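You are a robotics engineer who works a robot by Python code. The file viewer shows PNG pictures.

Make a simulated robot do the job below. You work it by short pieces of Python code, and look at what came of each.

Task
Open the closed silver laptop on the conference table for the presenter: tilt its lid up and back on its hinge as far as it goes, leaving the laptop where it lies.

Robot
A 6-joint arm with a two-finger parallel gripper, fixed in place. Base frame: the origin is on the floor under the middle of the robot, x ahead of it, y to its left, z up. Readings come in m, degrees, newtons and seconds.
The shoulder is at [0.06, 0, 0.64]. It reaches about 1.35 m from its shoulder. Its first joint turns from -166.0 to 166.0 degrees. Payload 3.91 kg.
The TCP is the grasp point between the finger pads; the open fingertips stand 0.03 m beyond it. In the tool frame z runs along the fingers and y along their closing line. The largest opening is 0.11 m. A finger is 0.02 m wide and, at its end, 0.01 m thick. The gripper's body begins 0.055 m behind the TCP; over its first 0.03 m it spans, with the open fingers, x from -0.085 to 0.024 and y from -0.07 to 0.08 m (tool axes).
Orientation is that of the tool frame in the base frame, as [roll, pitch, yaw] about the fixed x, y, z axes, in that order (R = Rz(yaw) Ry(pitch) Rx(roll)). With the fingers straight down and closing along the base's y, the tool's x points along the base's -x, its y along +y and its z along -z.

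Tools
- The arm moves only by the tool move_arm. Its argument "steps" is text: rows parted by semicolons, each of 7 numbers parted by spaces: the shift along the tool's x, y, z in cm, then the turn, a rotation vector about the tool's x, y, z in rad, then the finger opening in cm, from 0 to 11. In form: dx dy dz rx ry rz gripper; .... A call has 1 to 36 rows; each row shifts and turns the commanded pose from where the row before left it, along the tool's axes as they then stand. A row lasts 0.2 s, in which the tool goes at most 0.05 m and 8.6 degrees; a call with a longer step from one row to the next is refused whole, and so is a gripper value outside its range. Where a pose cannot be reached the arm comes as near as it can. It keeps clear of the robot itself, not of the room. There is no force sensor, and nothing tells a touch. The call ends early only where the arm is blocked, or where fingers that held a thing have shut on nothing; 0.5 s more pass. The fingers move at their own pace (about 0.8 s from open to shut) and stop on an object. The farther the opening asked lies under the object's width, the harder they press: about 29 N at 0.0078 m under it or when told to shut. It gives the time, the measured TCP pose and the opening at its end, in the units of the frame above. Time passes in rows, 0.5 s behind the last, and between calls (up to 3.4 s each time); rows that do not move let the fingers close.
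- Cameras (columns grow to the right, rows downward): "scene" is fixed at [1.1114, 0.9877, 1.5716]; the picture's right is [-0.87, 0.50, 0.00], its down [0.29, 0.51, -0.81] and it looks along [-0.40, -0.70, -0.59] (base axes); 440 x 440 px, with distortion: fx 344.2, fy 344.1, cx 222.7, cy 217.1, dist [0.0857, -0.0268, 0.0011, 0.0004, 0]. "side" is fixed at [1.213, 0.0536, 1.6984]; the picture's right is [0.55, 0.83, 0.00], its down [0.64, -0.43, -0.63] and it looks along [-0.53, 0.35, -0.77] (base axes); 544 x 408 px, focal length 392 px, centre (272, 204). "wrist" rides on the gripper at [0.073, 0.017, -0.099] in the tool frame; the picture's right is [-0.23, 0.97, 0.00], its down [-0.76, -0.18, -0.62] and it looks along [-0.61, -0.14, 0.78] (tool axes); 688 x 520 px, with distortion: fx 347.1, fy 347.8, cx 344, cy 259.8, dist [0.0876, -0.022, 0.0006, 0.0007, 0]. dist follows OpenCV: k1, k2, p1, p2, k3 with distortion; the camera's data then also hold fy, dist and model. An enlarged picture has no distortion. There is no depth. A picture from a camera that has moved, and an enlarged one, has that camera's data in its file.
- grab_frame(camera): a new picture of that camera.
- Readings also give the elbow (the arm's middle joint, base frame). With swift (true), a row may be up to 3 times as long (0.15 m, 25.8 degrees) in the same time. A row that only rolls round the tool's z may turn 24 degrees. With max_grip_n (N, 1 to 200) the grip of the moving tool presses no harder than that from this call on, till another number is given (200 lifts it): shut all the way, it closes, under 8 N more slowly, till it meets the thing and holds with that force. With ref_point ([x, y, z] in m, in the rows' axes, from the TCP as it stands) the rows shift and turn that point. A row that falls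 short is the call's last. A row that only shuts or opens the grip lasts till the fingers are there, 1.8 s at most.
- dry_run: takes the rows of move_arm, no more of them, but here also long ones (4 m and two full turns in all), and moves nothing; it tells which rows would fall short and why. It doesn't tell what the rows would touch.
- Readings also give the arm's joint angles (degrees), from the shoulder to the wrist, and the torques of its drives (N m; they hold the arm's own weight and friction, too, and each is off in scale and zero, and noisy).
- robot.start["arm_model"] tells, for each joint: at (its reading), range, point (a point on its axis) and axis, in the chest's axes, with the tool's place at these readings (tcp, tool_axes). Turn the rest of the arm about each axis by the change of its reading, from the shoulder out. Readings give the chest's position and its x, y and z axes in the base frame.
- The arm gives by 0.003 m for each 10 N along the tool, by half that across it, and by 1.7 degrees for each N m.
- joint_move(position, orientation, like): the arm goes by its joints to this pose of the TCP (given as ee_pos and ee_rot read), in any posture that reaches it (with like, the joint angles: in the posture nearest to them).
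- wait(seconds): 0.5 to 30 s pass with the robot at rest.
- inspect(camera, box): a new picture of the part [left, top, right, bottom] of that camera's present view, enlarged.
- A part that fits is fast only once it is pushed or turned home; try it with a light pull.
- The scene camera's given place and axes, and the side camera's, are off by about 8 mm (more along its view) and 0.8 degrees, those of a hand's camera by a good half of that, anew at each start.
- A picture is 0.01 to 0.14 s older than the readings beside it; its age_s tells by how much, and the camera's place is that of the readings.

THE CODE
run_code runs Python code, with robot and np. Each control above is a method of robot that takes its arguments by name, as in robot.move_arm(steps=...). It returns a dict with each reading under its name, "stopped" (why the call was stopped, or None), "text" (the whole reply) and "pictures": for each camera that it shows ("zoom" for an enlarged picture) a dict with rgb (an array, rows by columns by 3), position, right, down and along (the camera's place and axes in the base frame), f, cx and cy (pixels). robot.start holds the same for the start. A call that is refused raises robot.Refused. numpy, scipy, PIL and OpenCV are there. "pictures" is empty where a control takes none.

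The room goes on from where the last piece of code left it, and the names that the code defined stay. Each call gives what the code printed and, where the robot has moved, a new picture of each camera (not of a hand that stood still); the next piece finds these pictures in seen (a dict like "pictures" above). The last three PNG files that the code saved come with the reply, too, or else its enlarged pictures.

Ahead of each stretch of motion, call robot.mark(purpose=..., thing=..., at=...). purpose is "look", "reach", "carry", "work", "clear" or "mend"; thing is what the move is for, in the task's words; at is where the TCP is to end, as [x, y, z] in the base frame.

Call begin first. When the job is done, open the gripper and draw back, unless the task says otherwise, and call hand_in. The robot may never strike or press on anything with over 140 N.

Request:
begin()

```text
The code runs in /workdir/runs/start0.
time: 0.0
ee_pos: [0.4306, 0.5748, 1.2015]
ee_rot: [179.9, 0.0, -180.0]
finger_gap: 0.1101
joint angles: [-57.3, 11.9, 0.0, 61.6, 0.0, 106.3, 57.3]
joint torques: [0.37, -32.49, -0.63, -18.88, -0.01, 0.09, -0.22]
elbow: [0.151, 0.1402, 1.2129]
chest position: [0.0631, 0.0028, 0.6387]
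chest axes: [[1.0, 0.0, -0.0025], [0.0, 1.0, -0.0025], [0.0025, 0.0025, 1.0]]
at 0 s; pictures: scene, wrist, side
```

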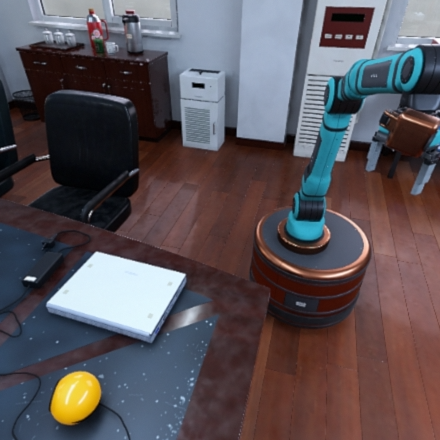

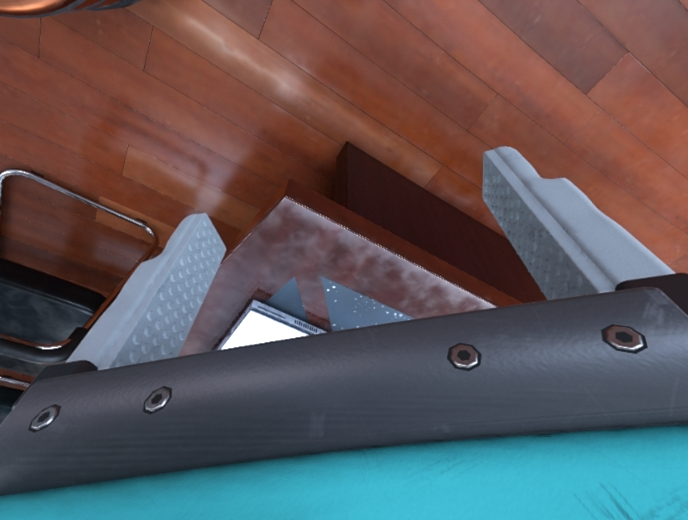

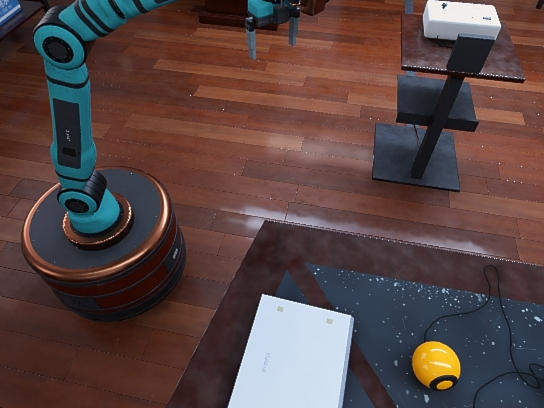

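```python
from PIL import Image
import cv2
print({k:v for k,v in robot.start.items() if k not in('pictures','text')})
for k,p in robot.start['pictures'].items():
    print(k,{a:b for a,b in p.items() if a!='rgb'})
z1=robot.inspect(camera='scene',box=[35,225,205,370])
z2=robot.inspect(camera='side',box=[205,275,375,408])
z3=robot.inspect(camera='wrist',box=[205,265,345,370])
for z in (z1,z2,z3):
    print({a:(b if a!='rgb' else b.shape) for a,b in z['pictures']['zoom'].items()})
```

```text
{'stopped': None, 'time': 0.0, 'ee_pos': [0.4306, 0.5748, 1.2015], 'ee_rot': [179.9, 0.0, -180.0], 'finger_gap': 0.1101, 'joint angles': [-57.3, 11.9, 0.0, 61.6, 0.0, 106.3, 57.3], 'joint torques': [0.37, -32.49, -0.63, -18.88, -0.01, 0.09, -0.22], 'elbow': [0.151, 0.1402, 1.2129], 'chest position': [0.0631, 0.0028, 0.6387], 'chest axes': [[1.0, 0.0, -0.0025], [0.0, 1.0, -0.0025], [0.0025, 0.0025, 1.0]], 'arm_model': {'at': [-57.32, 11.89, 0.0, 61.61, -0.03, 106.34, 57.31], 'range': [[-164.0, 164.0], [-84.0, 118.0], [0.0, 0.0], [2.0, 147.0], [-164.0, 164.0], [-115.0, 115.0], [-172.0, 172.0]], 'point': [[-0.0012, -0.0012, -0.1493], [-0.0016, -0.0016, 0.0007], [0.0177, 0.0288, 0.1748], [0.0873, 0.1379, 0.5718], [0.1706, 0.2679, 0.6664], [0.363, 0.5679, 0.7733], [0.3633, 0.5682, 0.7033]], 'axis': [[0.0025, 0.0025, -1.0], [-0.8417, 0.5399, -0.0008], [0.0, 0.0, 0.0], [-0.8417, 0.5399, -0.0008], [0.517, 0.8063, 0.2873], [-0.8416, 0.54, -0.0013], [0.0045, 0.0046, -1.0]], 'slides': [False, False, False, False, False, False, False], 'tcp': [0.3639, 0.5689, 0.5683], 'tool_axes': [[-1.0, -0.0001, -0.0045], [-0.0001, 1.0, 0.0046], [0.0045, 0.0046, -1.0]]}}
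scene {'position': array([1.1114, 0.9877, 1.5716]), 'right': array([-0.8674,  0.4976,  0.    ]), 'down': array([ 0.2944,  0.5132, -0.8062]), 'along': array([-0.4011, -0.6993, -0.5917]), 'f': 344.2, 'cx': 222.7, 'cy': 217.1, 'fy': 344.1, 'dist': array([ 0.0857, -0.0268,  0.0011,  0.0004,  0.    ]), 'model': 'radial', 'age_s': 0.098}
wrist {'position': array([0.3569, 0.5932, 1.3008]), 'right': array([ 2.272e-01,  9.739e-01, -7.000e-04]), 'down': array([ 0.7623, -0.1774,  0.6224]), 'along': array([ 0.6061, -0.142 , -0.7827]), 'f': 347.1, 'cx': 344.0, 'cy': 259.8, 'fy': 347.8, 'dist': array([ 0.0876, -0.022 ,  0.0006,  0.0007,  0.    ]), 'model': 'radial', 'age_s': 0.075}
side {'position': array([1.213 , 0.0536, 1.6984]), 'right': array([0.5526, 0.8334, 0.    ]), 'down': array([ 0.6444, -0.4273, -0.6342]), 'along': array([-0.5286,  0.3505, -0.7731]), 'f': 391.8, 'cx': 272.0, 'cy': 204.0, 'age_s': 0.106}
{'position': array([1.1114, 0.9877, 1.5716]), 'right': array([-0.8674,  0.4976,  0.    ]), 'down': array([ 0.2944,  0.5132, -0.8062]), 'along': array([-0.4011, -0.6993, -0.5917]), 'f': 911.0, 'cx': 486.1, 'cy': 10.9, 'age_s': 0.098, 'rgb': (440, 440, 3)}
{'position': array([1.213 , 0.0536, 1.6984]), 'right': array([0.5526, 0.8334, 0.    ]), 'down': array([ 0.6444, -0.4273, -0.6342]), 'along': array([-0.5286,  0.3505, -0.7731]), 'f': 1202.1, 'cx': 216.8, 'cy': -217.8, 'age_s': 0.106, 'rgb': (408, 544, 3)}
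{'position': array([0.3569, 0.5932, 1.3008]), 'right': array([ 2.272e-01,  9.739e-01, -7.000e-04]), 'down': array([ 0.7623, -0.1774,  0.6224]), 'along': array([ 0.6061, -0.142 , -0.7827]), 'f': 1724.2, 'cx': 682.5, 'cy': -25.5, 'age_s': 0.075, 'rgb': (516, 688, 3)}
at 0 s; pictures: 002_zoom.png, 003_zoom.png, 004_zoom.png
```

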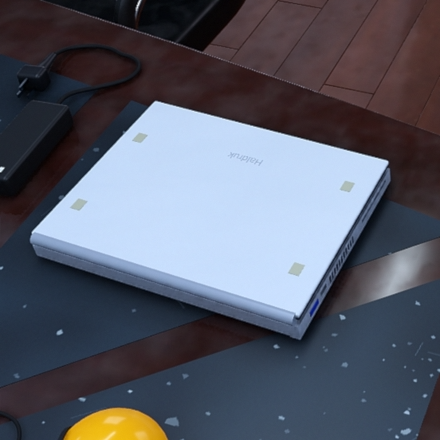

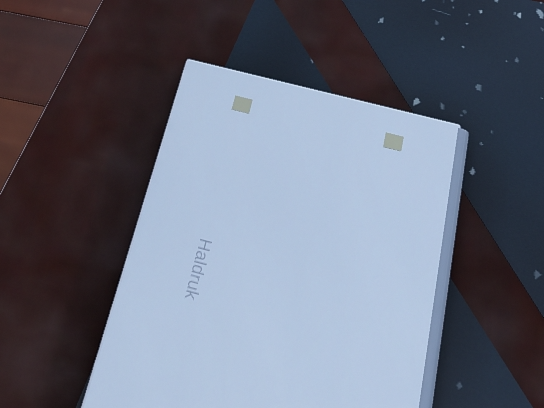

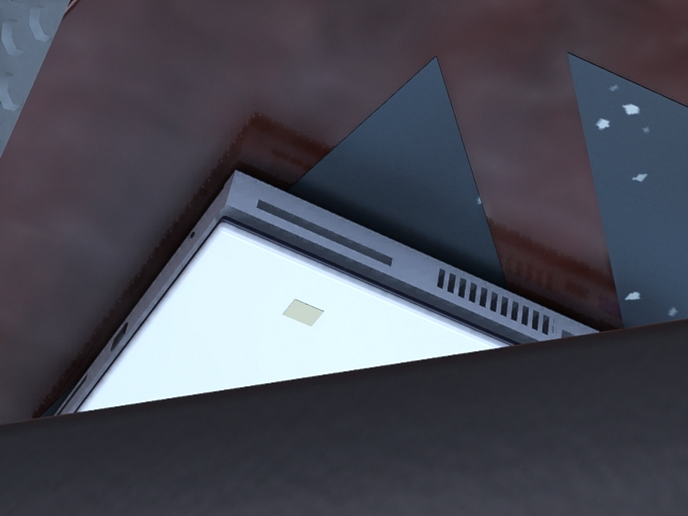

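```python
Z={}
Z['s1']=robot.inspect(camera='scene',box=[125,265,200,350])['pictures']['zoom']
Z['s2']=robot.inspect(camera='scene',box=[38,245,118,325])['pictures']['zoom']
Z['w1']=robot.inspect(camera='wrist',box=[205,275,315,358])['pictures']['zoom']
```

```text
at 0 s; pictures: 005_zoom.png, 006_zoom.png, 007_zoom.png
```

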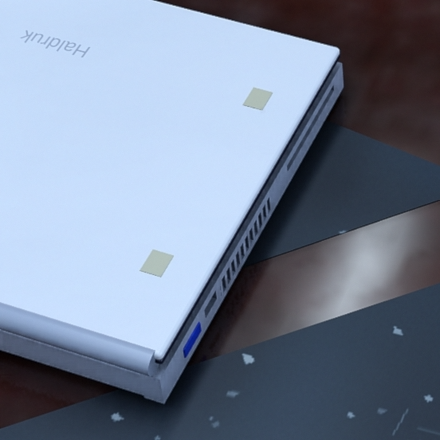

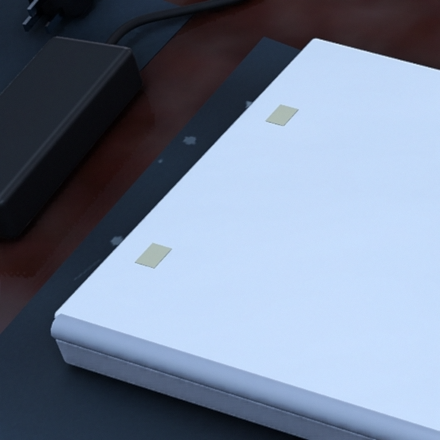

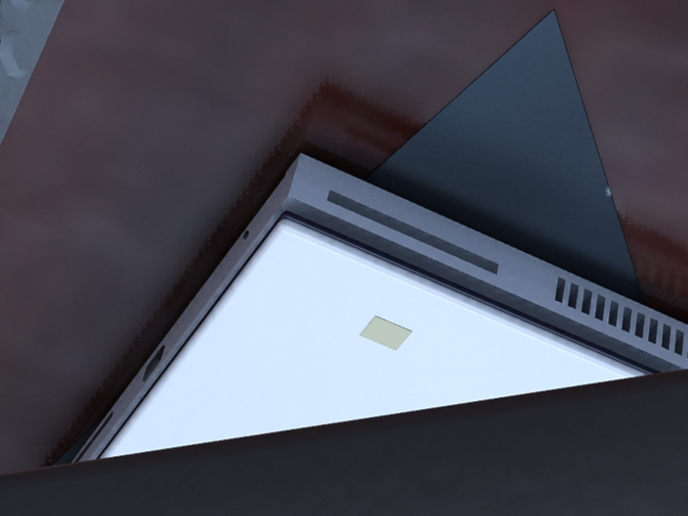

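```python
np.set_printoptions(precision=4,suppress=True,linewidth=150)
def ray(p,u,v):
    if 'dist' in p and p.get('dist') is not None:
        K=np.array([[p['f'],0,p['cx']],[0,p.get('fy',p['f']),p['cy']],[0,0,1]])
        x,y=cv2.undistortPoints(np.array([[[u,v]]],float),K,np.array(p['dist']))[0,0]
    else:
        x=(u-p['cx'])/p['f'];y=(v-p['cy'])/p['f']
    d=np.array(p['along'])+x*np.array(p['right'])+y*np.array(p['down'])
    return np.array(p['position']),d/np.linalg.norm(d)
def proj(p,P):
    q=np.array(P)-p['position'];z=q@p['along'];x=q@p['right']/z;y=q@p['down']/z
    if 'dist' in p:
        k1,k2,p1,p2,k3=p['dist'];r=x*x+y*y;s=1+k1*r+k2*r*r
        x,y=x*s+2*p1*x*y+p2*(r+2*x*x),y*s+p1*(r+2*y*y)+2*p2*x*y
    return np.array([p['cx']+p['f']*x,p['cy']+p.get('fy',p['f'])*y])
def tri(*rs):
    A=np.zeros((3,3));b=np.zeros(3)
    for o,d in rs:
        M=np.eye(3)-np.outer(d,d);A+=M;b+=M@o
    P=np.linalg.solve(A,b)
    return P,[round(float(np.linalg.norm(np.cross(P-o,d))),4) for o,d in rs]
def onz(p,u,v,z):
    o,d=ray(p,u,v);return o+d*(z-o[2])/d[2]
A,B,C=[z['pictures']['zoom'] for z in (z1,z2,z3)]
S0=robot.start['pictures']
print('st1',tri(ray(A,347,186),ray(B,242,104),ray(C,303,312)))
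print('st1',tri(ray(A,347,186),ray(B,242,104)))
print('st2',tri(ray(A,296,269),ray(B,393,141)))
print('c1',tri(ray(A,389,161),ray(B,187,59),ray(C,222,221)))
print('c2',tri(ray(A,298,317),ray(B,461,125)))
print('table corner',tri(ray(S0['scene'],270,289),ray(S0['side'],264,220),ray(S0['wrist'],285,196)))
print('tri tip',tri(ray(S0['scene'],219,314),ray(S0['side'],304,264),ray(C,568,52)))
print('tri tip2',tri(ray(S0['scene'],213,301),ray(S0['side'],288,270),ray(C,437,56)))
```

```text
st1 (array([0.8899, 0.2948, 0.8036]), [0.0043, 0.0037, 0.0036])
st1 (array([0.8907, 0.2933, 0.8067]), [0.0033, 0.0033])
st2 (array([0.9803, 0.3733, 0.8068]), [0.0036, 0.0036])
c1 (array([0.8316, 0.2802, 0.8002]), [0.0042, 0.0033, 0.0038])
c2 (array([0.9985, 0.4267, 0.8041]), [0.0034, 0.0034])
table corner (array([0.6155, 0.4254, 0.7593]), [0.0046, 0.0053, 0.002])
tri tip (array([0.8027, 0.4353, 0.7632]), [0.0036, 0.0039, 0.0049])
tri tip2 (array([0.794 , 0.3849, 0.7633]), [0.0042, 0.0031, 0.0022])
at 0 s; pictures: none, as the robot has not moved
```

```python
Z['g1']=robot.inspect(camera='scene',box=[330,90,440,200])['pictures']['zoom']
Z['g2']=robot.inspect(camera='side',box=[225,0,325,75])['pictures']['zoom']
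Z['w2']=robot.inspect(camera='wrist',box=[205,292,285,352])['pictures']['zoom']
```

```text
at 0 s; pictures: 008_zoom.png, 009_zoom.png, 010_zoom.png
```

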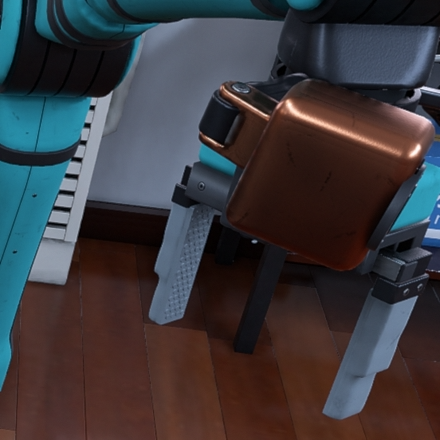

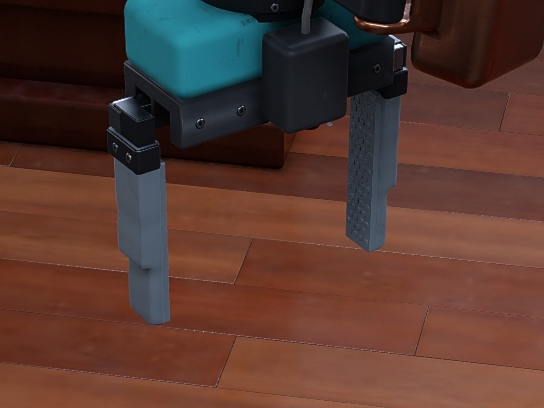

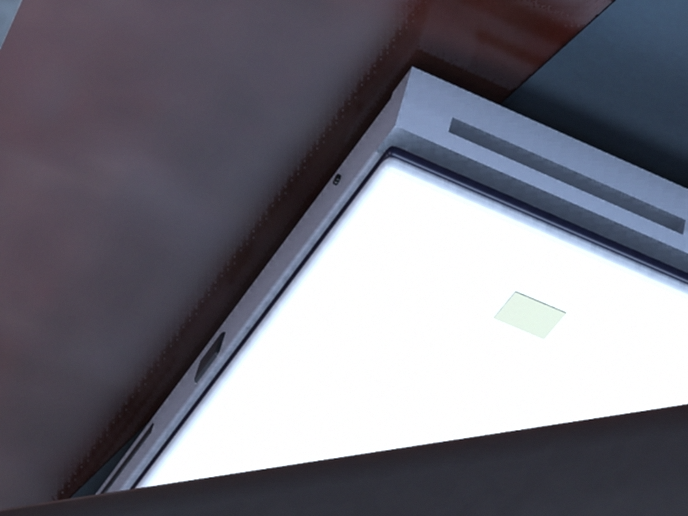

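```python
from scipy.spatial.transform import Rotation as Rot
from scipy.optimize import least_squares
zt=0.804
cs={n:onz(A,*uv,zt) for n,uv in dict(FL=(389,161),FR=(156,101),BL=(298,317),BR=(32,232)).items()}
print(cs)
for a,b in (('FL','FR'),('BL','BR'),('FL','BL'),('FR','BR')):
    d=cs[b]-cs[a];print(a,b,np.linalg.norm(d),np.degrees(np.arctan2(d[1],d[0])))
print('side',[onz(B,*uv,zt) for uv in ((187,59),(461,125),(82,406),(420,406))])
print('ball',tri(ray(S0['scene'],76,397),ray(S0['side'],436,365)))
print('base corner bottom FL',onz(Z['w2'],412,67,0.762),onz(Z['s1'],344,88,0.762))
print('base corner bottom BL',onz(Z['s1'],164,404,0.762))
print('hex',onz(Z['w2'],208,357,0.778),'lid corner',onz(Z['w2'],388,165,0.802))
print('table edge',onz(S0['side'],168,407,0.76),onz(S0['side'],264,220,0.76),onz(S0['scene'],2,199,0.76))
print('brick',onz(S0['scene'],62,253,0.79),onz(S0['scene'],38,283,0.79))
am=robot.start['arm_model']
CP=np.array(robot.start['chest position']);CA=np.array(robot.start['chest axes']).T
def fk(q,pts=False):
    R=np.eye(3);t=np.zeros(3);out=[]
    for i in range(7):
        ax=np.array(am['axis'][i]);p=np.array(am['point'][i])
        out.append(CP+CA@(R@p+t))
        if np.linalg.norm(ax)<.5: continue
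        Ri=Rot.from_rotvec(ax/np.linalg.norm(ax)*np.radians(q[i]-am['at'][i])).as_matrix()
        t=R@(p-Ri@p)+t;R=R@Ri
    P=CP+CA@(R@np.array(am['tcp'])+t);Rt=CA@R@np.array(am['tool_axes']).T
    return (P,Rt,out) if pts else (P,Rt)
def ik(P,R,q0):
    def f(x):
        q=np.insert(x,2,0);p,r=fk(q);return np.r_[p-P,0.3*Rot.from_matrix(r.T@R).as_rotvec()]
    s=least_squares(f,np.delete(q0,2));return np.insert(s.x,2,0),s.cost
print(fk(am['at']))
yaw=np.radians(41.5);U=np.array([np.cos(yaw),np.sin(yaw),0]);V=np.array([-np.sin(yaw),np.cos(yaw),0]);W=np.array([0,0,1.])
def Rtool(th):
    th=np.radians(th);z=np.cos(th)*U-np.sin(th)*W;return np.c_[V,np.cross(z,V),z]
F=(cs['FL']+cs['FR'])/2;H=(cs['BL']+cs['BR'])/2
q=np.array(am['at'])
for ph,th in ((None,35),(0,35),(30,35),(60,50),(90,65),(120,85),(150,100),(180,110)):
    R=Rtool(th)
    P=F-0.08*R[:,2] if ph is None else H+0.21*(-np.cos(np.radians(ph))*U+np.sin(np.radians(ph))*W)-R@np.array([0,-.02,.03])
    q,c=ik(P,R,q);print(ph,th,P,q.round(1),round(c,8),fk(q,True)[2][3],fk(q,True)[2][5])
```

```text
{'FL': array([0.8358, 0.2802, 0.804 ]), 'FR': array([1.0455, 0.0401, 0.804 ]), 'BL': array([1.0019, 0.4274, 0.804 ]), 'BR': array([1.2115, 0.1856, 0.804 ])}
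FL FR 0.31874454215081155 -48.86991648085705
BL BR 0.32008426921444966 -49.07720311235377
FL BL 0.2219205342427682 41.55213971608253
FR BR 0.22075670395112595 41.20718835035816
side [array([0.8297, 0.2788, 0.804 ]), array([0.9949, 0.4267, 0.804 ]), array([1.0051, 0.0823, 0.804 ]), array([1.1312, 0.2724, 0.804 ])]
ball (array([1.1884, 0.5005, 0.8172]), [0.0031, 0.0031])
base corner bottom FL [0.8366 0.2794 0.762 ] [0.8331 0.2725 0.762 ]
base corner bottom BL [1.0036 0.4232 0.762 ]
hex [0.9119 0.1939 0.778 ] lid corner [0.8306 0.2844 0.802 ]
table edge [ 0.9222 -0.0249  0.76  ] [0.6098 0.4248 0.76  ] [ 1.295  -0.5406  0.76  ]
brick [ 1.1428 -0.0269  0.79  ] [1.2257 0.0775 0.79  ]
(array([0.4284, 0.5731, 1.2047]), array([[-1.    , -0.0001,  0.002 ],
       [-0.0001,  1.    ,  0.0021],
       [-0.002 ,  0.0021, -1.    ]]))
None 35 [0.8915 0.1168 0.8499] [  -0.3   15.8    0.   103.8  250.2  -35.  -182.9] 0.0 [0.2671 0.0025 1.1973] [0.7657 0.0055 0.9674]
0 35 [0.9396 0.1587 0.8376] [  -3.5   20.6    0.    98.2  249.2  -32.7 -179.8] 0.0 [0.3129 0.0167 1.178 ] [0.8138 0.0474 0.9551]
30 35 [0.9607 0.1773 0.9426] [  -4.8   19.4    0.    88.3  234.8  -36.8 -161.7] 0.0 [0.3015 0.0214 1.183 ] [0.8349 0.066  1.0601]
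60 50 [1.0251 0.2343 1.0217] [  -9.6   29.2    0.    61.   204.   -56.8 -129.2] 0.0 [0.3866 0.056  1.1342] [0.9263 0.1469 1.1787]
90 65 [1.1108 0.3101 1.0496] [ -14.3   55.1    0.     9.3  191.2  -90.  -114.4] 0.00039933 [0.5581 0.128  0.9408] [1.0168 0.245  1.2191]
120 85 [1.1983 0.3875 1.0175] [ -18.4   58.8    0.     9.3  182.1  -91.6 -112.4] 0.01076265 [0.5651 0.1688 0.9074] [1.0302 0.3236 1.1548]
150 100 [1.2616 0.4435 0.9351] [ -20.9   63.6    0.     9.3  175.9  -93.  -112.1] 0.02387843 [0.5769 0.1979 0.8611] [1.053  0.3794 1.0659]
180 110 [1.2857 0.4649 0.8254] [ -22.    68.8    0.     9.3  172.   -95.2 -112.4] 0.02859428 [0.5894 0.2143 0.8111] [1.0768 0.4111 0.9697]
at 0 s; pictures: none, as the robot has not moved
```

```python
from scipy.spatial.transform import Slerp
def pose(r): return np.array(r['ee_pos']),Rot.from_euler('xyz',r['ee_rot'],degrees=True).as_matrix()
def rows(P0,R0,path):
    out=[]
    for P,R,g in path:
        d=R0.T@(P-P0)*100;rv=Rot.from_matrix(R0.T@R).as_rotvec()
        out.append(' '.join('%.5f'%a for a in (*d,*rv,g)));P0,R0=P,R
    return '; '.join(out)
def show(r):
    print({k:r[k] for k in ('stopped','time','ee_pos','ee_rot','finger_gap','joint angles','joint torques')})
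G=4.5
TIP=np.array([0,-G/200,0.03])
P0,R0=pose(robot.start)
R1=Rtool(35)
tip=F+0.02*V-0.010*W-0.06*R1[:,2]
P1=tip-R1@TIP
n=24;sl=Slerp([0,1],Rot.from_matrix([R0,R1]))
path=[]
for i in range(1,n+1):
    t=i/n;s=t*t*(3-2*t)
    path.append((P0+(P1-P0)*s-0.04*np.sin(np.pi*s)*R1[:,2],sl(s).as_matrix(),11+(G-11)*s))
st=rows(P0,R0,path)
d=robot.dry_run(steps=st);print(d['text']);print(P1)
q=np.array(am['at'])
for P,R,g in path[::3]+path[-1:]:
    q,c=ik(P,R,q);print(P,q.round(1))
```

```text
every row is in reach
[0.8818 0.1349 0.8641]
[0.4325 0.5722 1.2002] [-57.   11.8   0.   62.3   0.1 105.6  57.2]
[0.4584 0.5372 1.1818] [-53.2   8.    0.   69.2   0.9  98.6  56.7]
[0.5086 0.4713 1.1459] [-45.4   2.5   0.   80.    3.2  86.2  54.7]
[0.5776 0.3892 1.0958] [-34.4  -1.6   0.   90.8   8.6  71.3  50. ]
[0.6603 0.3061 1.0342] [-22.3  -1.7   0.   99.1  18.7  56.2  41.3]
[0.747  0.2331 0.9682] [-12.4   2.4   0.  103.7  34.2  43.9  28.3]
[0.8228 0.1767 0.9098] [ -5.8   8.5   0.  104.9  52.3  36.8  13.1]
[0.8714 0.1422 0.8721] [ -2.5  13.3   0.  104.4  65.8  34.4   2.1]
[0.8818 0.1349 0.8641] [ -1.8  14.4   0.  104.1  68.8  34.1  -0.3]
at 0 s; pictures: scene, wrist, side
```

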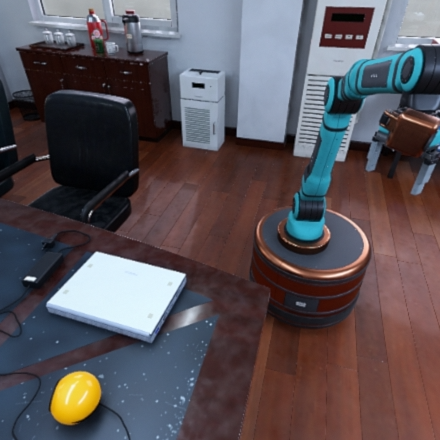

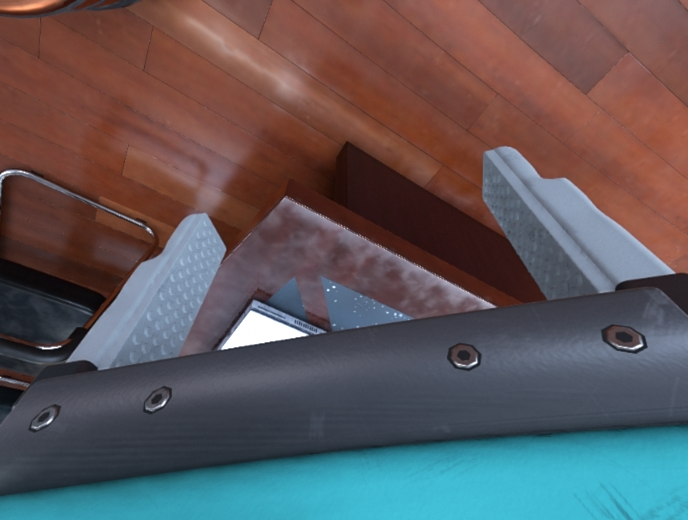

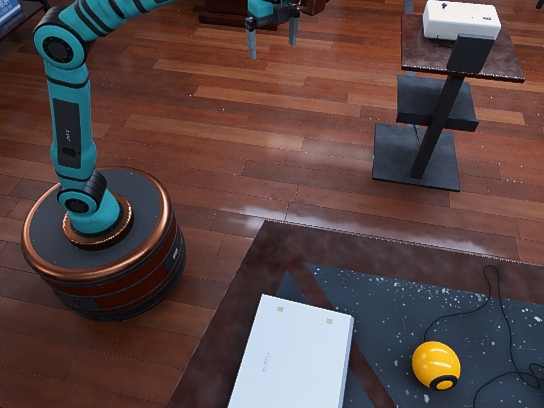

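```python
robot.mark(purpose='reach',thing='laptop lid',at=P1.tolist())
r1=robot.move_arm(steps=st);show(r1)
cmd=(P1,R1)
print(pose(r1)[0]-P1,np.degrees(Rot.from_matrix(R1.T@pose(r1)[1]).as_rotvec()))
```

```text
{'stopped': None, 'time': 6.1, 'ee_pos': [0.8804, 0.1326, 0.8671], 'ee_rot': [125.1, 0.0, 131.4], 'finger_gap': 0.0453, 'joint angles': [-1.8, 13.8, 0.0, 104.2, 68.4, 34.2, 0.1], 'joint torques': [0.52, -34.35, -0.94, -20.23, 0.66, 0.28, -0.34]}
[-0.0014 -0.0023  0.003 ] [ 0.1    -0.0819  0.0574]
at 6 s; pictures: scene, wrist, side
```

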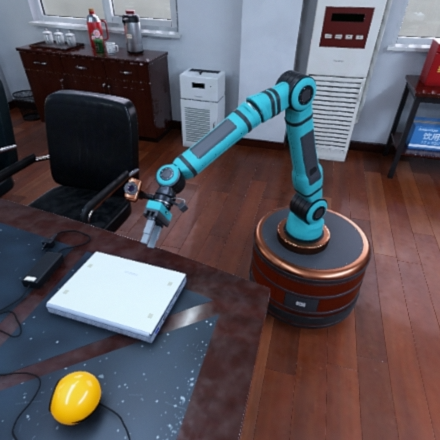

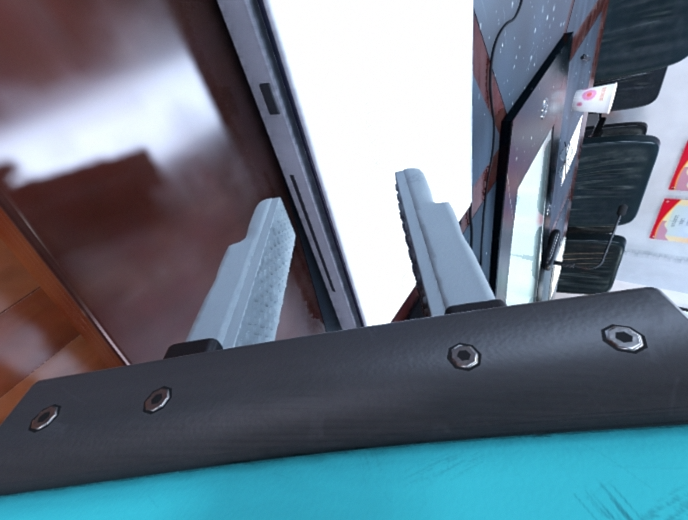

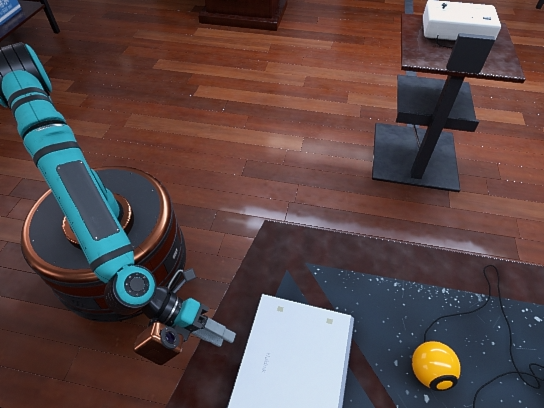

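```python
S1=dict(seen)
Z['w3']=robot.inspect(camera='wrist',box=[190,0,390,150])['pictures']['zoom']
Z['w4']=robot.inspect(camera='wrist',box=[220,55,335,142])['pictures']['zoom']
Z['w5']=robot.inspect(camera='wrist',box=[215,150,455,332])['pictures']['zoom']
print({a:b for a,b in S1['wrist'].items() if a!='rgb'})
r=robot.grab_frame(camera='wrist');print(r['text'])
```

```text
{'position': array([0.7779, 0.1418, 0.9366]), 'right': array([0.569 , 0.2008, 0.7975]), 'down': array([ 0.0451, -0.9759,  0.2137]), 'along': array([ 0.8211, -0.0856, -0.5643]), 'f': 347.1, 'cx': 344.0, 'cy': 259.8, 'fy': 347.8, 'dist': array([ 0.0876, -0.022 ,  0.0006,  0.0007,  0.    ]), 'model': 'radial', 'age_s': 0.084}
taken
at 6 s; pictures: 015_zoom.png, 016_zoom.png, 017_zoom.png
```

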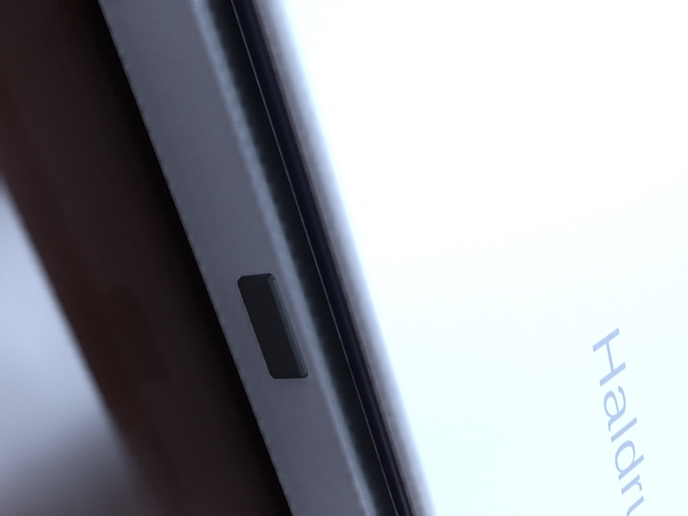

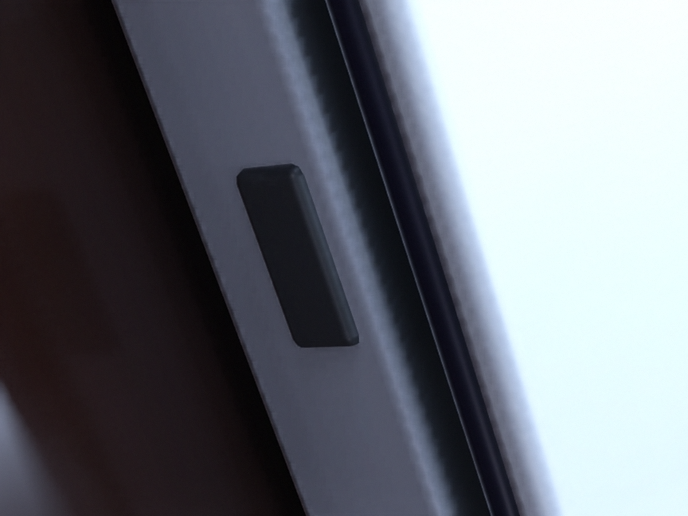

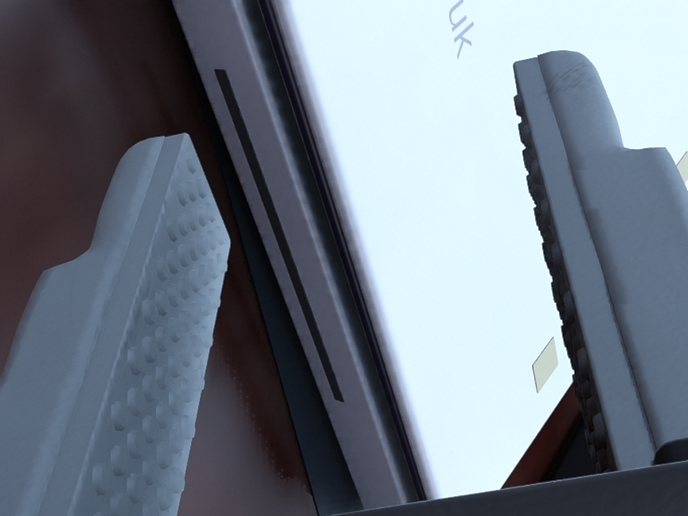

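```python
Z['d3']=robot.inspect(camera='side',box=[185,300,276,368])['pictures']['zoom']
Z['s3']=robot.inspect(camera='scene',box=[118,208,192,282])['pictures']['zoom']
Z['d4']=robot.inspect(camera='side',box=[295,290,386,358])['pictures']['zoom']
```

```text
at 6 s; pictures: 019_zoom.png, 020_zoom.png, 021_zoom.png
```

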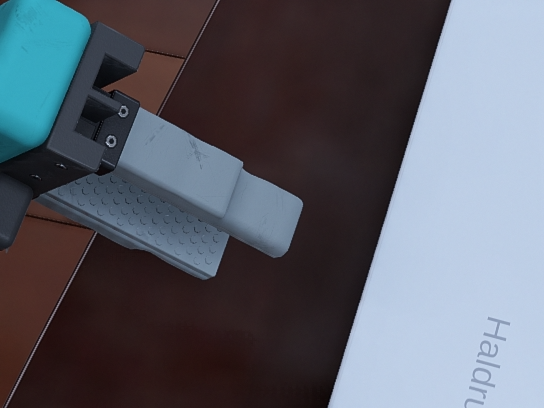

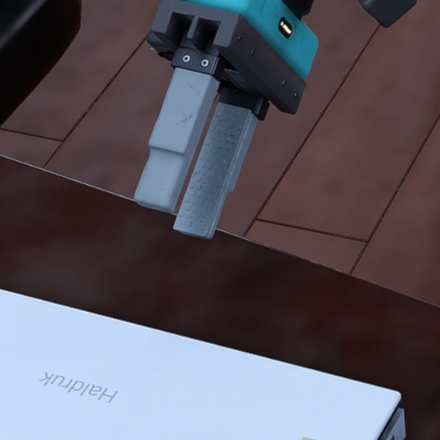

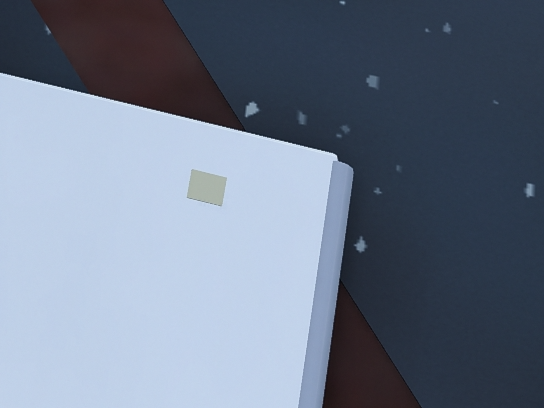

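```python
print(r.keys())
def camR(p): return np.c_[p['right'],p['down'],p['along']]
for rr,p in ((robot.start,S0['wrist']),(r1,r1['pictures']['wrist']),(r1,S1['wrist']),(r1,Z['w5'])):
    P,R=pose(rr);print(R.T@(p['position']-P),p['position'])
Pa,Ra=pose(robot.start);Pb,Rb=pose(r1)
CAMT=Ra.T@(S0['wrist']['position']-Pa);CAMR=Ra.T@camR(S0['wrist'])
def toolfrom(p):
    R=camR(p)@CAMR.T;R=Rot.from_matrix(R).as_matrix();return p['position']-R@CAMT,R
Pb,Rb=toolfrom(Z['w5']);print(Pb)
def kind(p):
    if np.allclose(p['position'],S0['scene']['position']):return 0
    if np.allclose(p['position'],S0['side']['position']):return 1
    return 2
def corr(p,x):
    k=kind(p);c=x[6*k:6*k+6];R=camR(p);q={a:b for a,b in p.items() if a!='rgb'}
    q['position']=p['position']+R@c[:3];R=R@Rot.from_rotvec(c[3:]).as_matrix()
    q['right'],q['down'],q['along']=R.T;return q
obs={
'st1':[(Z['s1'],258,99),(B,242,104.5),(Z['w2'],530,315)],
'st2':[(Z['s1'],156.5,263.5),(B,393.5,141.5),(Z['d4'],207,187.5)],
'st3':[(Z['s2'],282,115.5),(Z['w5'],545,365)],
'Hb':[(Z['w3'],594,343),(Z['d3'],489,318),(Z['s3'],117,393)],
'Ht':[(Z['w3'],619,329),(Z['d3'],510,323),(Z['s3'],108,407)],
'k':[(Z['w5'],458,57),(Z['s3'],44,372),(B,185,298)],
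't1':[(S0['scene'],219,314),(S0['side'],304,264),(C,568,52)],
't2':[(S0['side'],288,270),(C,437,56)],
'bc':[(Z['w2'],412,67),(Z['s1'],344,88)],
'sp1':[(Z['s1'],247,359),(Z['d4'],251,109)],
'sp2':[(Z['s1'],117,417),(Z['d4'],360,245)],
}
# finger pad corners: (picture,u,v,pose,sx,sy,gap)
fobs=[(Z['w5'],187,133,(Pb,Rb),1,-1,.0453),(Z['w5'],230,240,(Pb,Rb),-1,-1,.0453),(Z['w5'],514,62,(Pb,Rb),1,1,.0453),
(Z['s3'],173,231,(Pb,Rb),-1,-1,.0453),(Z['s3'],208,238,(Pb,Rb),1,-1,.0453),(Z['d3'],216,275,(Pb,Rb),-1,-1,.0453),
(S0['wrist'],205,213,(Pa,Ra),1,-1,.1101),(S0['wrist'],226,250,(Pa,Ra),-1,-1,.1101),(S0['wrist'],484,152,(Pa,Ra),1,1,.1101),(S0['wrist'],483,197,(Pa,Ra),-1,1,.1101),
(Z['g2'],347,236,(Pa,Ra),1,1,.1101),(Z['g2'],369,251,(Pa,Ra),-1,1,.1101),(Z['g2'],170,321,(Pa,Ra),-1,-1,.1101),
(Z['g1'],163,324,(Pa,Ra),-1,-1,.1101),(Z['g1'],183,317,(Pa,Ra),1,-1,.1101)]
def BA(obs,fobs,verbose=True):
    names=list(obs);x0=np.r_[np.zeros(21),np.concatenate([tri(*[ray(*o) for o in obs[n]])[0] for n in names])]
    def res(x,lab=False):
        out=[];L=[]
        for k,s in enumerate((1,1,.6)):
            out+=list(x[6*k:6*k+3]/(s*np.array([.004,.004,.007])))+list(x[6*k+3:6*k+6]/(s*np.radians(.5)))
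        out+=list(x[18:21]/.0008)
        for i,n in enumerate(names):
            for p,u,v in obs[n]:
                e=proj(corr(p,x),x[21+3*i:24+3*i])-(u,v);out+=list(e/1.3);L.append((n,kind(p),e.round(1)))
        for p,u,v,(P,R),sx,sy,g in fobs:
            e=proj(corr(p,x),P+R@np.array([sx*(.01+x[18]),sy*(g/2+x[19]),.03+x[20]]))-(u,v);out+=list(e/2);L.append(('f',kind(p),e.round(1)))
        return L if lab else np.array(out)
    s=least_squares(res,x0,x_scale=.001);sd=np.sqrt(np.diag(np.linalg.inv(s.jac.T@s.jac)))
    if verbose:
        print(s.cost,s.x[:18].reshape(3,6),s.x[18:21]);print(res(s.x,True))
        for i,n in enumerate(names):print(n,s.x[21+3*i:24+3*i],sd[21+3*i:24+3*i])
    return s.x,{n:s.x[21+3*i:24+3*i] for i,n in enumerate(names)}
X,PT=BA(obs,fobs)
```

```text
dict_keys(['stopped', 'text', 'taken', 'pictures'])
Traceback (most recent call last):
  File "code10", line 4, in <module>
    for rr,p in ((robot.start,S0['wrist']),(r1,r1['pictures']['wrist']),(r1,S1['wrist']),(r1,Z['w5'])):
                                               ~~~~~~~~~~~~~~^^^^^^^^^
KeyError: 'wrist'
at 6 s; pictures: none, as the robot has not moved
```

```python
for rr,p in ((robot.start,S0['wrist']),(r1,S1['wrist']),(r1,Z['w5'])):
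    P,R=pose(rr);print(R.T@(p['position']-P),p['position'])
Pa,Ra=pose(robot.start);Pb,Rb=pose(r1)
CAMT=Ra.T@(S0['wrist']['position']-Pa);CAMR=Ra.T@camR(S0['wrist'])
def toolfrom(p):
    R=camR(p)@CAMR.T;R=Rot.from_matrix(R).as_matrix();return p['position']-R@CAMT,R
print(toolfrom(Z['w5'])[0],Pb)
def kind(p):
    if np.allclose(p['position'],S0['scene']['position']):return 0
    if np.allclose(p['position'],S0['side']['position']):return 1
    return 2
def corr(p,x):
    k=kind(p);c=x[6*k:6*k+6];R=camR(p);q={a:b for a,b in p.items() if a!='rgb'}
    q['position']=p['position']+R@c[:3];R=R@Rot.from_rotvec(c[3:]).as_matrix()
    q['right'],q['down'],q['along']=R.T;return q
obs={
'st1':[(Z['s1'],258,99),(B,242,104.5),(Z['w2'],530,315)],
'st2':[(Z['s1'],156.5,263.5),(B,393.5,141.5),(Z['d4'],207,187.5)],
'st3':[(Z['s2'],282,115.5),(Z['w5'],545,365)],
'Hb':[(Z['w3'],594,343),(Z['d3'],489,318),(Z['s3'],117,393)],
'Ht':[(Z['w3'],619,329),(Z['d3'],510,323),(Z['s3'],108,407)],
'k':[(Z['w5'],458,57),(Z['s3'],44,372),(B,185,298)],
't1':[(S0['scene'],219,314),(S0['side'],304,264),(C,568,52)],
't2':[(S0['side'],288,270),(C,437,56)],
'bc':[(Z['w2'],412,67),(Z['s1'],344,88)],
'sp1':[(Z['s1'],247,359),(Z['d4'],251,109)],
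'sp2':[(Z['s1'],117,417),(Z['d4'],360,245)],
}
fobs=[(Z['w5'],187,133,(Pb,Rb),1,-1,.0453),(Z['w5'],230,240,(Pb,Rb),-1,-1,.0453),(Z['w5'],514,62,(Pb,Rb),1,1,.0453),
(Z['s3'],173,231,(Pb,Rb),-1,-1,.0453),(Z['s3'],208,238,(Pb,Rb),1,-1,.0453),(Z['d3'],216,275,(Pb,Rb),-1,-1,.0453),
(S0['wrist'],205,213,(Pa,Ra),1,-1,.1101),(S0['wrist'],226,250,(Pa,Ra),-1,-1,.1101),(S0['wrist'],484,152,(Pa,Ra),1,1,.1101),(S0['wrist'],483,197,(Pa,Ra),-1,1,.1101),
(Z['g2'],347,236,(Pa,Ra),1,1,.1101),(Z['g2'],369,251,(Pa,Ra),-1,1,.1101),(Z['g2'],170,321,(Pa,Ra),-1,-1,.1101),
(Z['g1'],163,324,(Pa,Ra),-1,-1,.1101),(Z['g1'],183,317,(Pa,Ra),1,-1,.1101)]
def BA(obs,fobs,verbose=True):
    names=list(obs);x0=np.r_[np.zeros(21),np.concatenate([tri(*[ray(*o) for o in obs[n]])[0] for n in names])]
    def res(x,lab=False):
        out=[];L=[]
        for k,s in enumerate((1,1,.6)):
            out+=list(x[6*k:6*k+3]/(s*np.array([.004,.004,.007])))+list(x[6*k+3:6*k+6]/(s*np.radians(.5)))
        out+=list(x[18:21]/.0008)
        for i,n in enumerate(names):
            for p,u,v in obs[n]:
                e=proj(corr(p,x),x[21+3*i:24+3*i])-(u,v);out+=list(e/1.3);L.append((n,kind(p),e.round(1).tolist()))
        for p,u,v,(P,R),sx,sy,g in fobs:
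            e=proj(corr(p,x),P+R@np.array([sx*(.01+x[18]),sy*(g/2+x[19]),.03+x[20]]))-(u,v);out+=list(e/2);L.append(('f',kind(p),e.round(1).tolist()))
        return L if lab else np.array(out)
    s=least_squares(res,x0,x_scale=.001);sd=np.sqrt(np.diag(np.linalg.inv(s.jac.T@s.jac)))
    if verbose:
        print(s.cost,s.x[:18].reshape(3,6),s.x[18:21]);print(res(s.x,True))
        for i,n in enumerate(names):print(n,s.x[21+3*i:24+3*i],sd[21+3*i:24+3*i])
    return s.x,{n:s.x[21+3*i:24+3*i] for i,n in enumerate(names)}
X,PT=BA(obs,fobs)
```

```text
[ 0.0737  0.0186 -0.0993] [0.3569 0.5932 1.3008]
[ 0.0747  0.0161 -0.0979] [0.7779 0.1418 0.9366]
[ 0.0747  0.0161 -0.0979] [0.7779 0.1418 0.9366]
[0.8798 0.1332 0.8647] [0.8804 0.1326 0.8671]
28.498054429225693 [[-0.0016  0.0008  0.0053  0.0032  0.0053 -0.0118]
 [ 0.0011 -0.0003  0.0033  0.0012  0.0007 -0.005 ]
 [ 0.0025  0.0014  0.0051 -0.0034 -0.0069  0.0038]] [-0.0005  0.0007  0.0003]
[('st1', 0, [-0.2, 0.3]), ('st1', 1, [0.4, -0.4]), ('st1', 2, [-0.3, -0.0]), ('st2', 0, [-0.2, 0.2]), ('st2', 1, [0.0, 0.2]), ('st2', 1, [-0.1, -0.3]), ('st3', 0, [0.5, 0.8]), ('st3', 2, [0.3, 0.4]), ('Hb', 2, [0.1, 0.5]), ('Hb', 1, [0.4, -0.7]), ('Hb', 0, [0.4, 0.6]), ('Ht', 2, [-0.3, -0.7]), ('Ht', 1, [0.6, 1.6]), ('Ht', 0, [0.3, -2.1]), ('k', 2, [0.6, 0.8]), ('k', 0, [1.1, 1.6]), ('k', 1, [-0.2, -0.6]), ('t1', 0, [-0.1, 1.0]), ('t1', 1, [1.3, -0.9]), ('t1', 2, [-0.3, -0.0]), ('t2', 1, [-0.7, 0.1]), ('t2', 2, [0.1, 0.0]), ('bc', 2, [0.2, -0.1]), ('bc', 0, [-0.3, -0.4]), ('sp1', 0, [0.2, -0.1]), ('sp1', 1, [0.1, 0.1]), ('sp2', 0, [-0.6, 0.4]), ('sp2', 1, [-0.4, -0.5]), ('f', 2, [1.4, 0.9]), ('f', 2, [1.2, 1.7]), ('f', 2, [3.0, 0.2]), ('f', 0, [0.5, -2.0]), ('f', 0, [-3.1, -1.1]), ('f', 1, [-1.7, 0.0]), ('f', 2, [-3.3, -2.2]), ('f', 2, [-3.4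, -3.2]), ('f', 2, [-5.0, -2.8]), ('f', 2, [-4.5, -2.0]), ('f', 1, [-0.6, -0.9]), ('f', 1, [0.3, 1.2]), ('f', 1, [0.5, 0.1]), ('f', 0, [-1.2, 0.1]), ('f', 0, [0.9, -0.2])]
st1 [0.8872 0.2973 0.8074] [0.0009 0.0008 0.0013]
st2 [0.9763 0.3771 0.8076] [0.0008 0.0007 0.0012]
st3 [1.0707 0.1065 0.8063] [0.0011 0.0007 0.0007]
Hb [0.9569 0.2136 0.8068] [0.0007 0.0005 0.0006]
Ht [0.9634 0.2188 0.8065] [0.0007 0.0006 0.0007]
k [0.9848 0.1818 0.8068] [0.0008 0.0005 0.0007]
t1 [0.801  0.4387 0.7694] [0.0019 0.0011 0.0024]
t2 [0.7914 0.3859 0.7686] [0.0024 0.0013 0.0029]
bc [0.8293 0.2829 0.7737] [0.0009 0.001  0.0015]
sp1 [0.9502 0.4271 0.7714] [0.0009 0.0008 0.0012]
sp2 [1.0194 0.4268 0.7712] [0.0009 0.0008 0.0013]
at 6 s; pictures: none, as the robot has not moved
```

```python
CAMT=np.array([.073,.017,-.099])
Pa,Ra=toolfrom(S0['wrist']);Pb,Rb=toolfrom(Z['w5']);print(Pa,Pb,np.degrees(Rot.from_matrix(R1.T@Rb).as_rotvec()))
fobs=[(p,u,v,(Pb,Rb) if g<.1 else (Pa,Ra),sx,sy,g) for p,u,v,_,sx,sy,g in fobs]
X,PT=BA(obs,fobs)
zt=PT['Hb'][2]
c=lambda k:corr(Z[k],X)
e1=[onz(corr(B,X),187,59,zt-.001),onz(corr(B,X),82,406,zt-.001),onz(c('d3'),451,2,zt-.001),onz(c('d3'),329,406,zt-.001)]
e2=[onz(c('s3'),2,290,zt-.001),onz(c('s3'),397,390,zt-.001),onz(c('s2'),317,39,zt-.001)]
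pts=np.array(e1+e2);print(pts)
m=pts.mean(0);d=np.linalg.svd(pts-m)[2][0];d=d*np.sign(d[1]);print('yaw',np.degrees(np.arctan2(d[1],d[0]))-90)
V=d.copy();V[2]=0;V/=np.linalg.norm(V);U=np.cross(V,W)
F=(onz(c('s2'),315,39,zt-.001)+onz(c('s3'),402,392,zt-.001))/2;F[2]=0
L=lambda P:np.array([(P-F)@U,(P-F)@V,P[2]])
Wd=lambda u,v,z:F+u*U+v*V+z*W
print([L(p) for p in pts])
print('tip',L(Pb+Rb@np.array([0,-.02265,.03])),'cam',L(c('w4')['position']))
def onu(p,u,v,uu):
    o,d=ray(p,u,v);return L(o+d*(uu-(o-F)@U)/(d@U))
im=Z['w4']['rgb'];print([(x,int(im[440:444,x].mean())) for x in range(264,560,4)])
for x in (277,405,415,428,465,492,510,530):print(x,onu(c('w4'),x,442,0),L(onz(c('w4'),x,442,zt)))
print('bc',L(PT['bc']))
print('barrel',[L(onz(c('d4'),*uv,zt-.004)) for uv in ((333,162),(353,172),(298,406),(322,406))])
```

```text
[0.4299 0.5764 1.2018] [0.8798 0.1342 0.8661] [-0.0655 -0.1525 -0.0367]
12.295102023226637 [[-0.0009  0.0002  0.0036  0.0019  0.0059 -0.0119]
 [ 0.0014 -0.0007  0.0033  0.0019  0.0013 -0.0053]
 [ 0.0017 -0.      0.0041 -0.0039 -0.0039  0.004 ]] [-0.0005  0.0007  0.0001]
[('st1', 0, [-0.0, 0.4]), ('st1', 1, [0.2, -0.3]), ('st1', 2, [-0.2, 0.1]), ('st2', 0, [-0.2, 0.1]), ('st2', 1, [0.0, 0.2]), ('st2', 1, [-0.1, -0.3]), ('st3', 0, [0.1, 0.2]), ('st3', 2, [0.1, 0.1]), ('Hb', 2, [0.1, 0.5]), ('Hb', 1, [0.4, -0.8]), ('Hb', 0, [0.4, 0.7]), ('Ht', 2, [-0.3, -0.6]), ('Ht', 1, [0.6, 1.5]), ('Ht', 0, [0.3, -2.0]), ('k', 2, [0.5, 0.7]), ('k', 0, [1.0, 1.5]), ('k', 1, [-0.2, -0.6]), ('t1', 0, [-0.1, 0.9]), ('t1', 1, [1.1, -0.8]), ('t1', 2, [-0.3, -0.0]), ('t2', 1, [-0.8, 0.1]), ('t2', 2, [0.1, 0.0]), ('bc', 2, [0.1, -0.1]), ('bc', 0, [-0.2, -0.4]), ('sp1', 0, [0.2, -0.1]), ('sp1', 1, [0.1, 0.2]), ('sp2', 0, [-0.6, 0.3]), ('sp2', 1, [-0.4, -0.4]), ('f', 2, [0.2, -0.1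]), ('f', 2, [-0.3, 0.1]), ('f', 2, [-0.1, -0.3]), ('f', 0, [0.8, -1.3]), ('f', 0, [-2.9, -0.5]), ('f', 1, [-1.7, 0.1]), ('f', 2, [0.7, -0.2]), ('f', 2, [0.3, -1.4]), ('f', 2, [-0.1, -0.5]), ('f', 2, [-0.1, 0.0]), ('f', 1, [-0.6, -0.8]), ('f', 1, [0.2, 1.3]), ('f', 1, [0.6, -0.1]), ('f', 0, [-1.3, -0.1]), ('f', 0, [0.8, -0.3])]
st1 [0.8866 0.2988 0.8069] [0.0009 0.0008 0.0013]
st2 [0.976  0.3787 0.8075] [0.0008 0.0007 0.0012]
st3 [1.0705 0.1078 0.8064] [0.0011 0.0007 0.0007]
Hb [0.9565 0.2151 0.8065] [0.0007 0.0005 0.0006]
Ht [0.9631 0.2203 0.8063] [0.0007 0.0006 0.0006]
k [0.9845 0.1833 0.8067] [0.0008 0.0005 0.0007]
t1 [0.8003 0.4401 0.769 ] [0.0019 0.0011 0.0024]
t2 [0.7907 0.3873 0.7682] [0.0024 0.0013 0.0029]
bc [0.8287 0.2843 0.7732] [0.0009 0.001  0.0015]
sp1 [0.9499 0.4288 0.7714] [0.0009 0.0008 0.0012]
sp2 [1.0192 0.4285 0.7712] [0.0009 0.0008 0.0013]
[[0.8296 0.2837 0.8055]
 [1.0053 0.0883 0.8055]
 [0.8405 0.2713 0.8055]
 [0.9509 0.1487 0.8055]
 [0.9858 0.1092 0.8055]
 [0.8304 0.281  0.8055]
 [1.0378 0.0512 0.8055]]
yaw 41.98639624761216
[array([0.0005, 0.1564, 0.8055]), array([ 0.0004, -0.1064,  0.8055]), array([0.0004, 0.1399, 0.8055]), array([ 0.0005, -0.0251,  0.8055]), array([-0.0001, -0.0778,  0.8055]), array([-0.0007,  0.1538,  0.8055]), array([-0.0002, -0.1557,  0.8055])]
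tip [-0.0505  0.0114  0.8304] cam [-0.1295  0.0826  0.9357]
[(264, 6), (268, 6), (272, 5), (276, 3), (280, 50), (284, 73), (288, 73), (292, 74), (296, 73), (300, 73), (304, 74), (308, 76), (312, 77), (316, 78), (320, 79), (324, 80), (328, 80), (332, 81), (336, 82), (340, 82), (344, 83), (348, 83), (352, 84), (356, 85), (360, 85), (364, 86), (368, 87), (372, 87), (376, 87), (380, 88), (384, 88), (388, 88), (392, 88), (396, 88), (400, 89), (404, 91), (408, 99), (412, 116), (416, 123), (420, 114), (424, 103), (428, 83), (432, 60), (436, 44), (440, 31), (444, 24), (448, 21), (452, 19), (456, 18), (460, 17), (464, 17), (468, 59), (472, 13), (476, 15), (480, 18), (484, 28), (488, 44), (492, 29), (496, 35), (500, 69), (504, 105), (508, 114), (512, 119), (516, 134), (520, 155), (524, 175), (528, 188), (532, 199), (536, 216), (540, 233), (544, 243), (548, 244), (552, 245), (556, 245)]
277 [-0.      0.0257  0.7735] [-0.0264  0.0373  0.8065]
405 [-0.      0.0258  0.7905] [-0.0143  0.0321  0.8065]
415 [0.     0.0258 0.7918] [-0.0133  0.0316  0.8065]
428 [-0.      0.0258  0.7934] [-0.0119  0.0311  0.8065]
465 [-0.      0.0259  0.7979] [-0.0081  0.0294  0.8065]
492 [-0.      0.0259  0.8012] [-0.0052  0.0281  0.8065]
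510 [-0.      0.0259  0.8033] [-0.0032  0.0273  0.8065]
530 [0.     0.0259 0.8056] [-0.0009  0.0263  0.8065]
bc [0.0004 0.1574 0.7732]
barrel [array([0.2203, 0.1546, 0.8025]), array([0.2285, 0.1525, 0.8025]), array([0.22  , 0.0558, 0.8025]), array([0.2287, 0.0581, 0.8025])]
at 6 s; pictures: none, as the robot has not moved
```

```python
TIP=np.array([0,-.02265,.03])
def now():
    P,R=toolfrom(seen['wrist']);return P,R
def go(path,P0,R0,**k):
    r=robot.move_arm(steps=rows(P0,R0,path),**k);show(r);return r
t0=L(Pb+Rb@TIP);v0=t0[1]
t1=np.array([0.0005,v0,0.7952])
path=[]
n=6
for i in range(1,n+1):
    t=i/n;s=t*t*(3-2*t)
    path.append((Wd(*(t0+(t1-t0)*s))-Rb@TIP,Rb,G))
robot.mark(purpose='reach',thing='laptop lid',at=path[-1][0].tolist())
r2=go(path,Pb,Rb);cmd=path[-1][:2]
Z['w6']=robot.inspect(camera='wrist',box=[225,175,345,266])['pictures']['zoom']
Z['s4']=robot.inspect(camera='scene',box=[105,220,179,294])['pictures']['zoom']
Z['d5']=robot.inspect(camera='side',box=[200,310,291,378])['pictures']['zoom']
Pc,Rc=toolfrom(Z['w6']);print(L(Pc+Rc@TIP),L(pose(r2)[0]+pose(r2)[1]@TIP))
```

```text
{'stopped': None, 'time': 7.7, 'ee_pos': [0.9176, 0.1662, 0.833], 'ee_rot': [125.0, 0.2, 131.5], 'finger_gap': 0.0454, 'joint angles': [-4.4, 18.6, 0.0, 101.3, 71.0, 31.4, -1.6], 'joint torques': [-0.07, -37.64, -0.94, -19.94, 0.9, 0.12, -0.38]}
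[0.0018 0.0115 0.7973] [-0.001   0.0099  0.7972]
at 8 s; pictures: scene, wrist, side, 023_zoom.png, 024_zoom.png, 025_zoom.png
```

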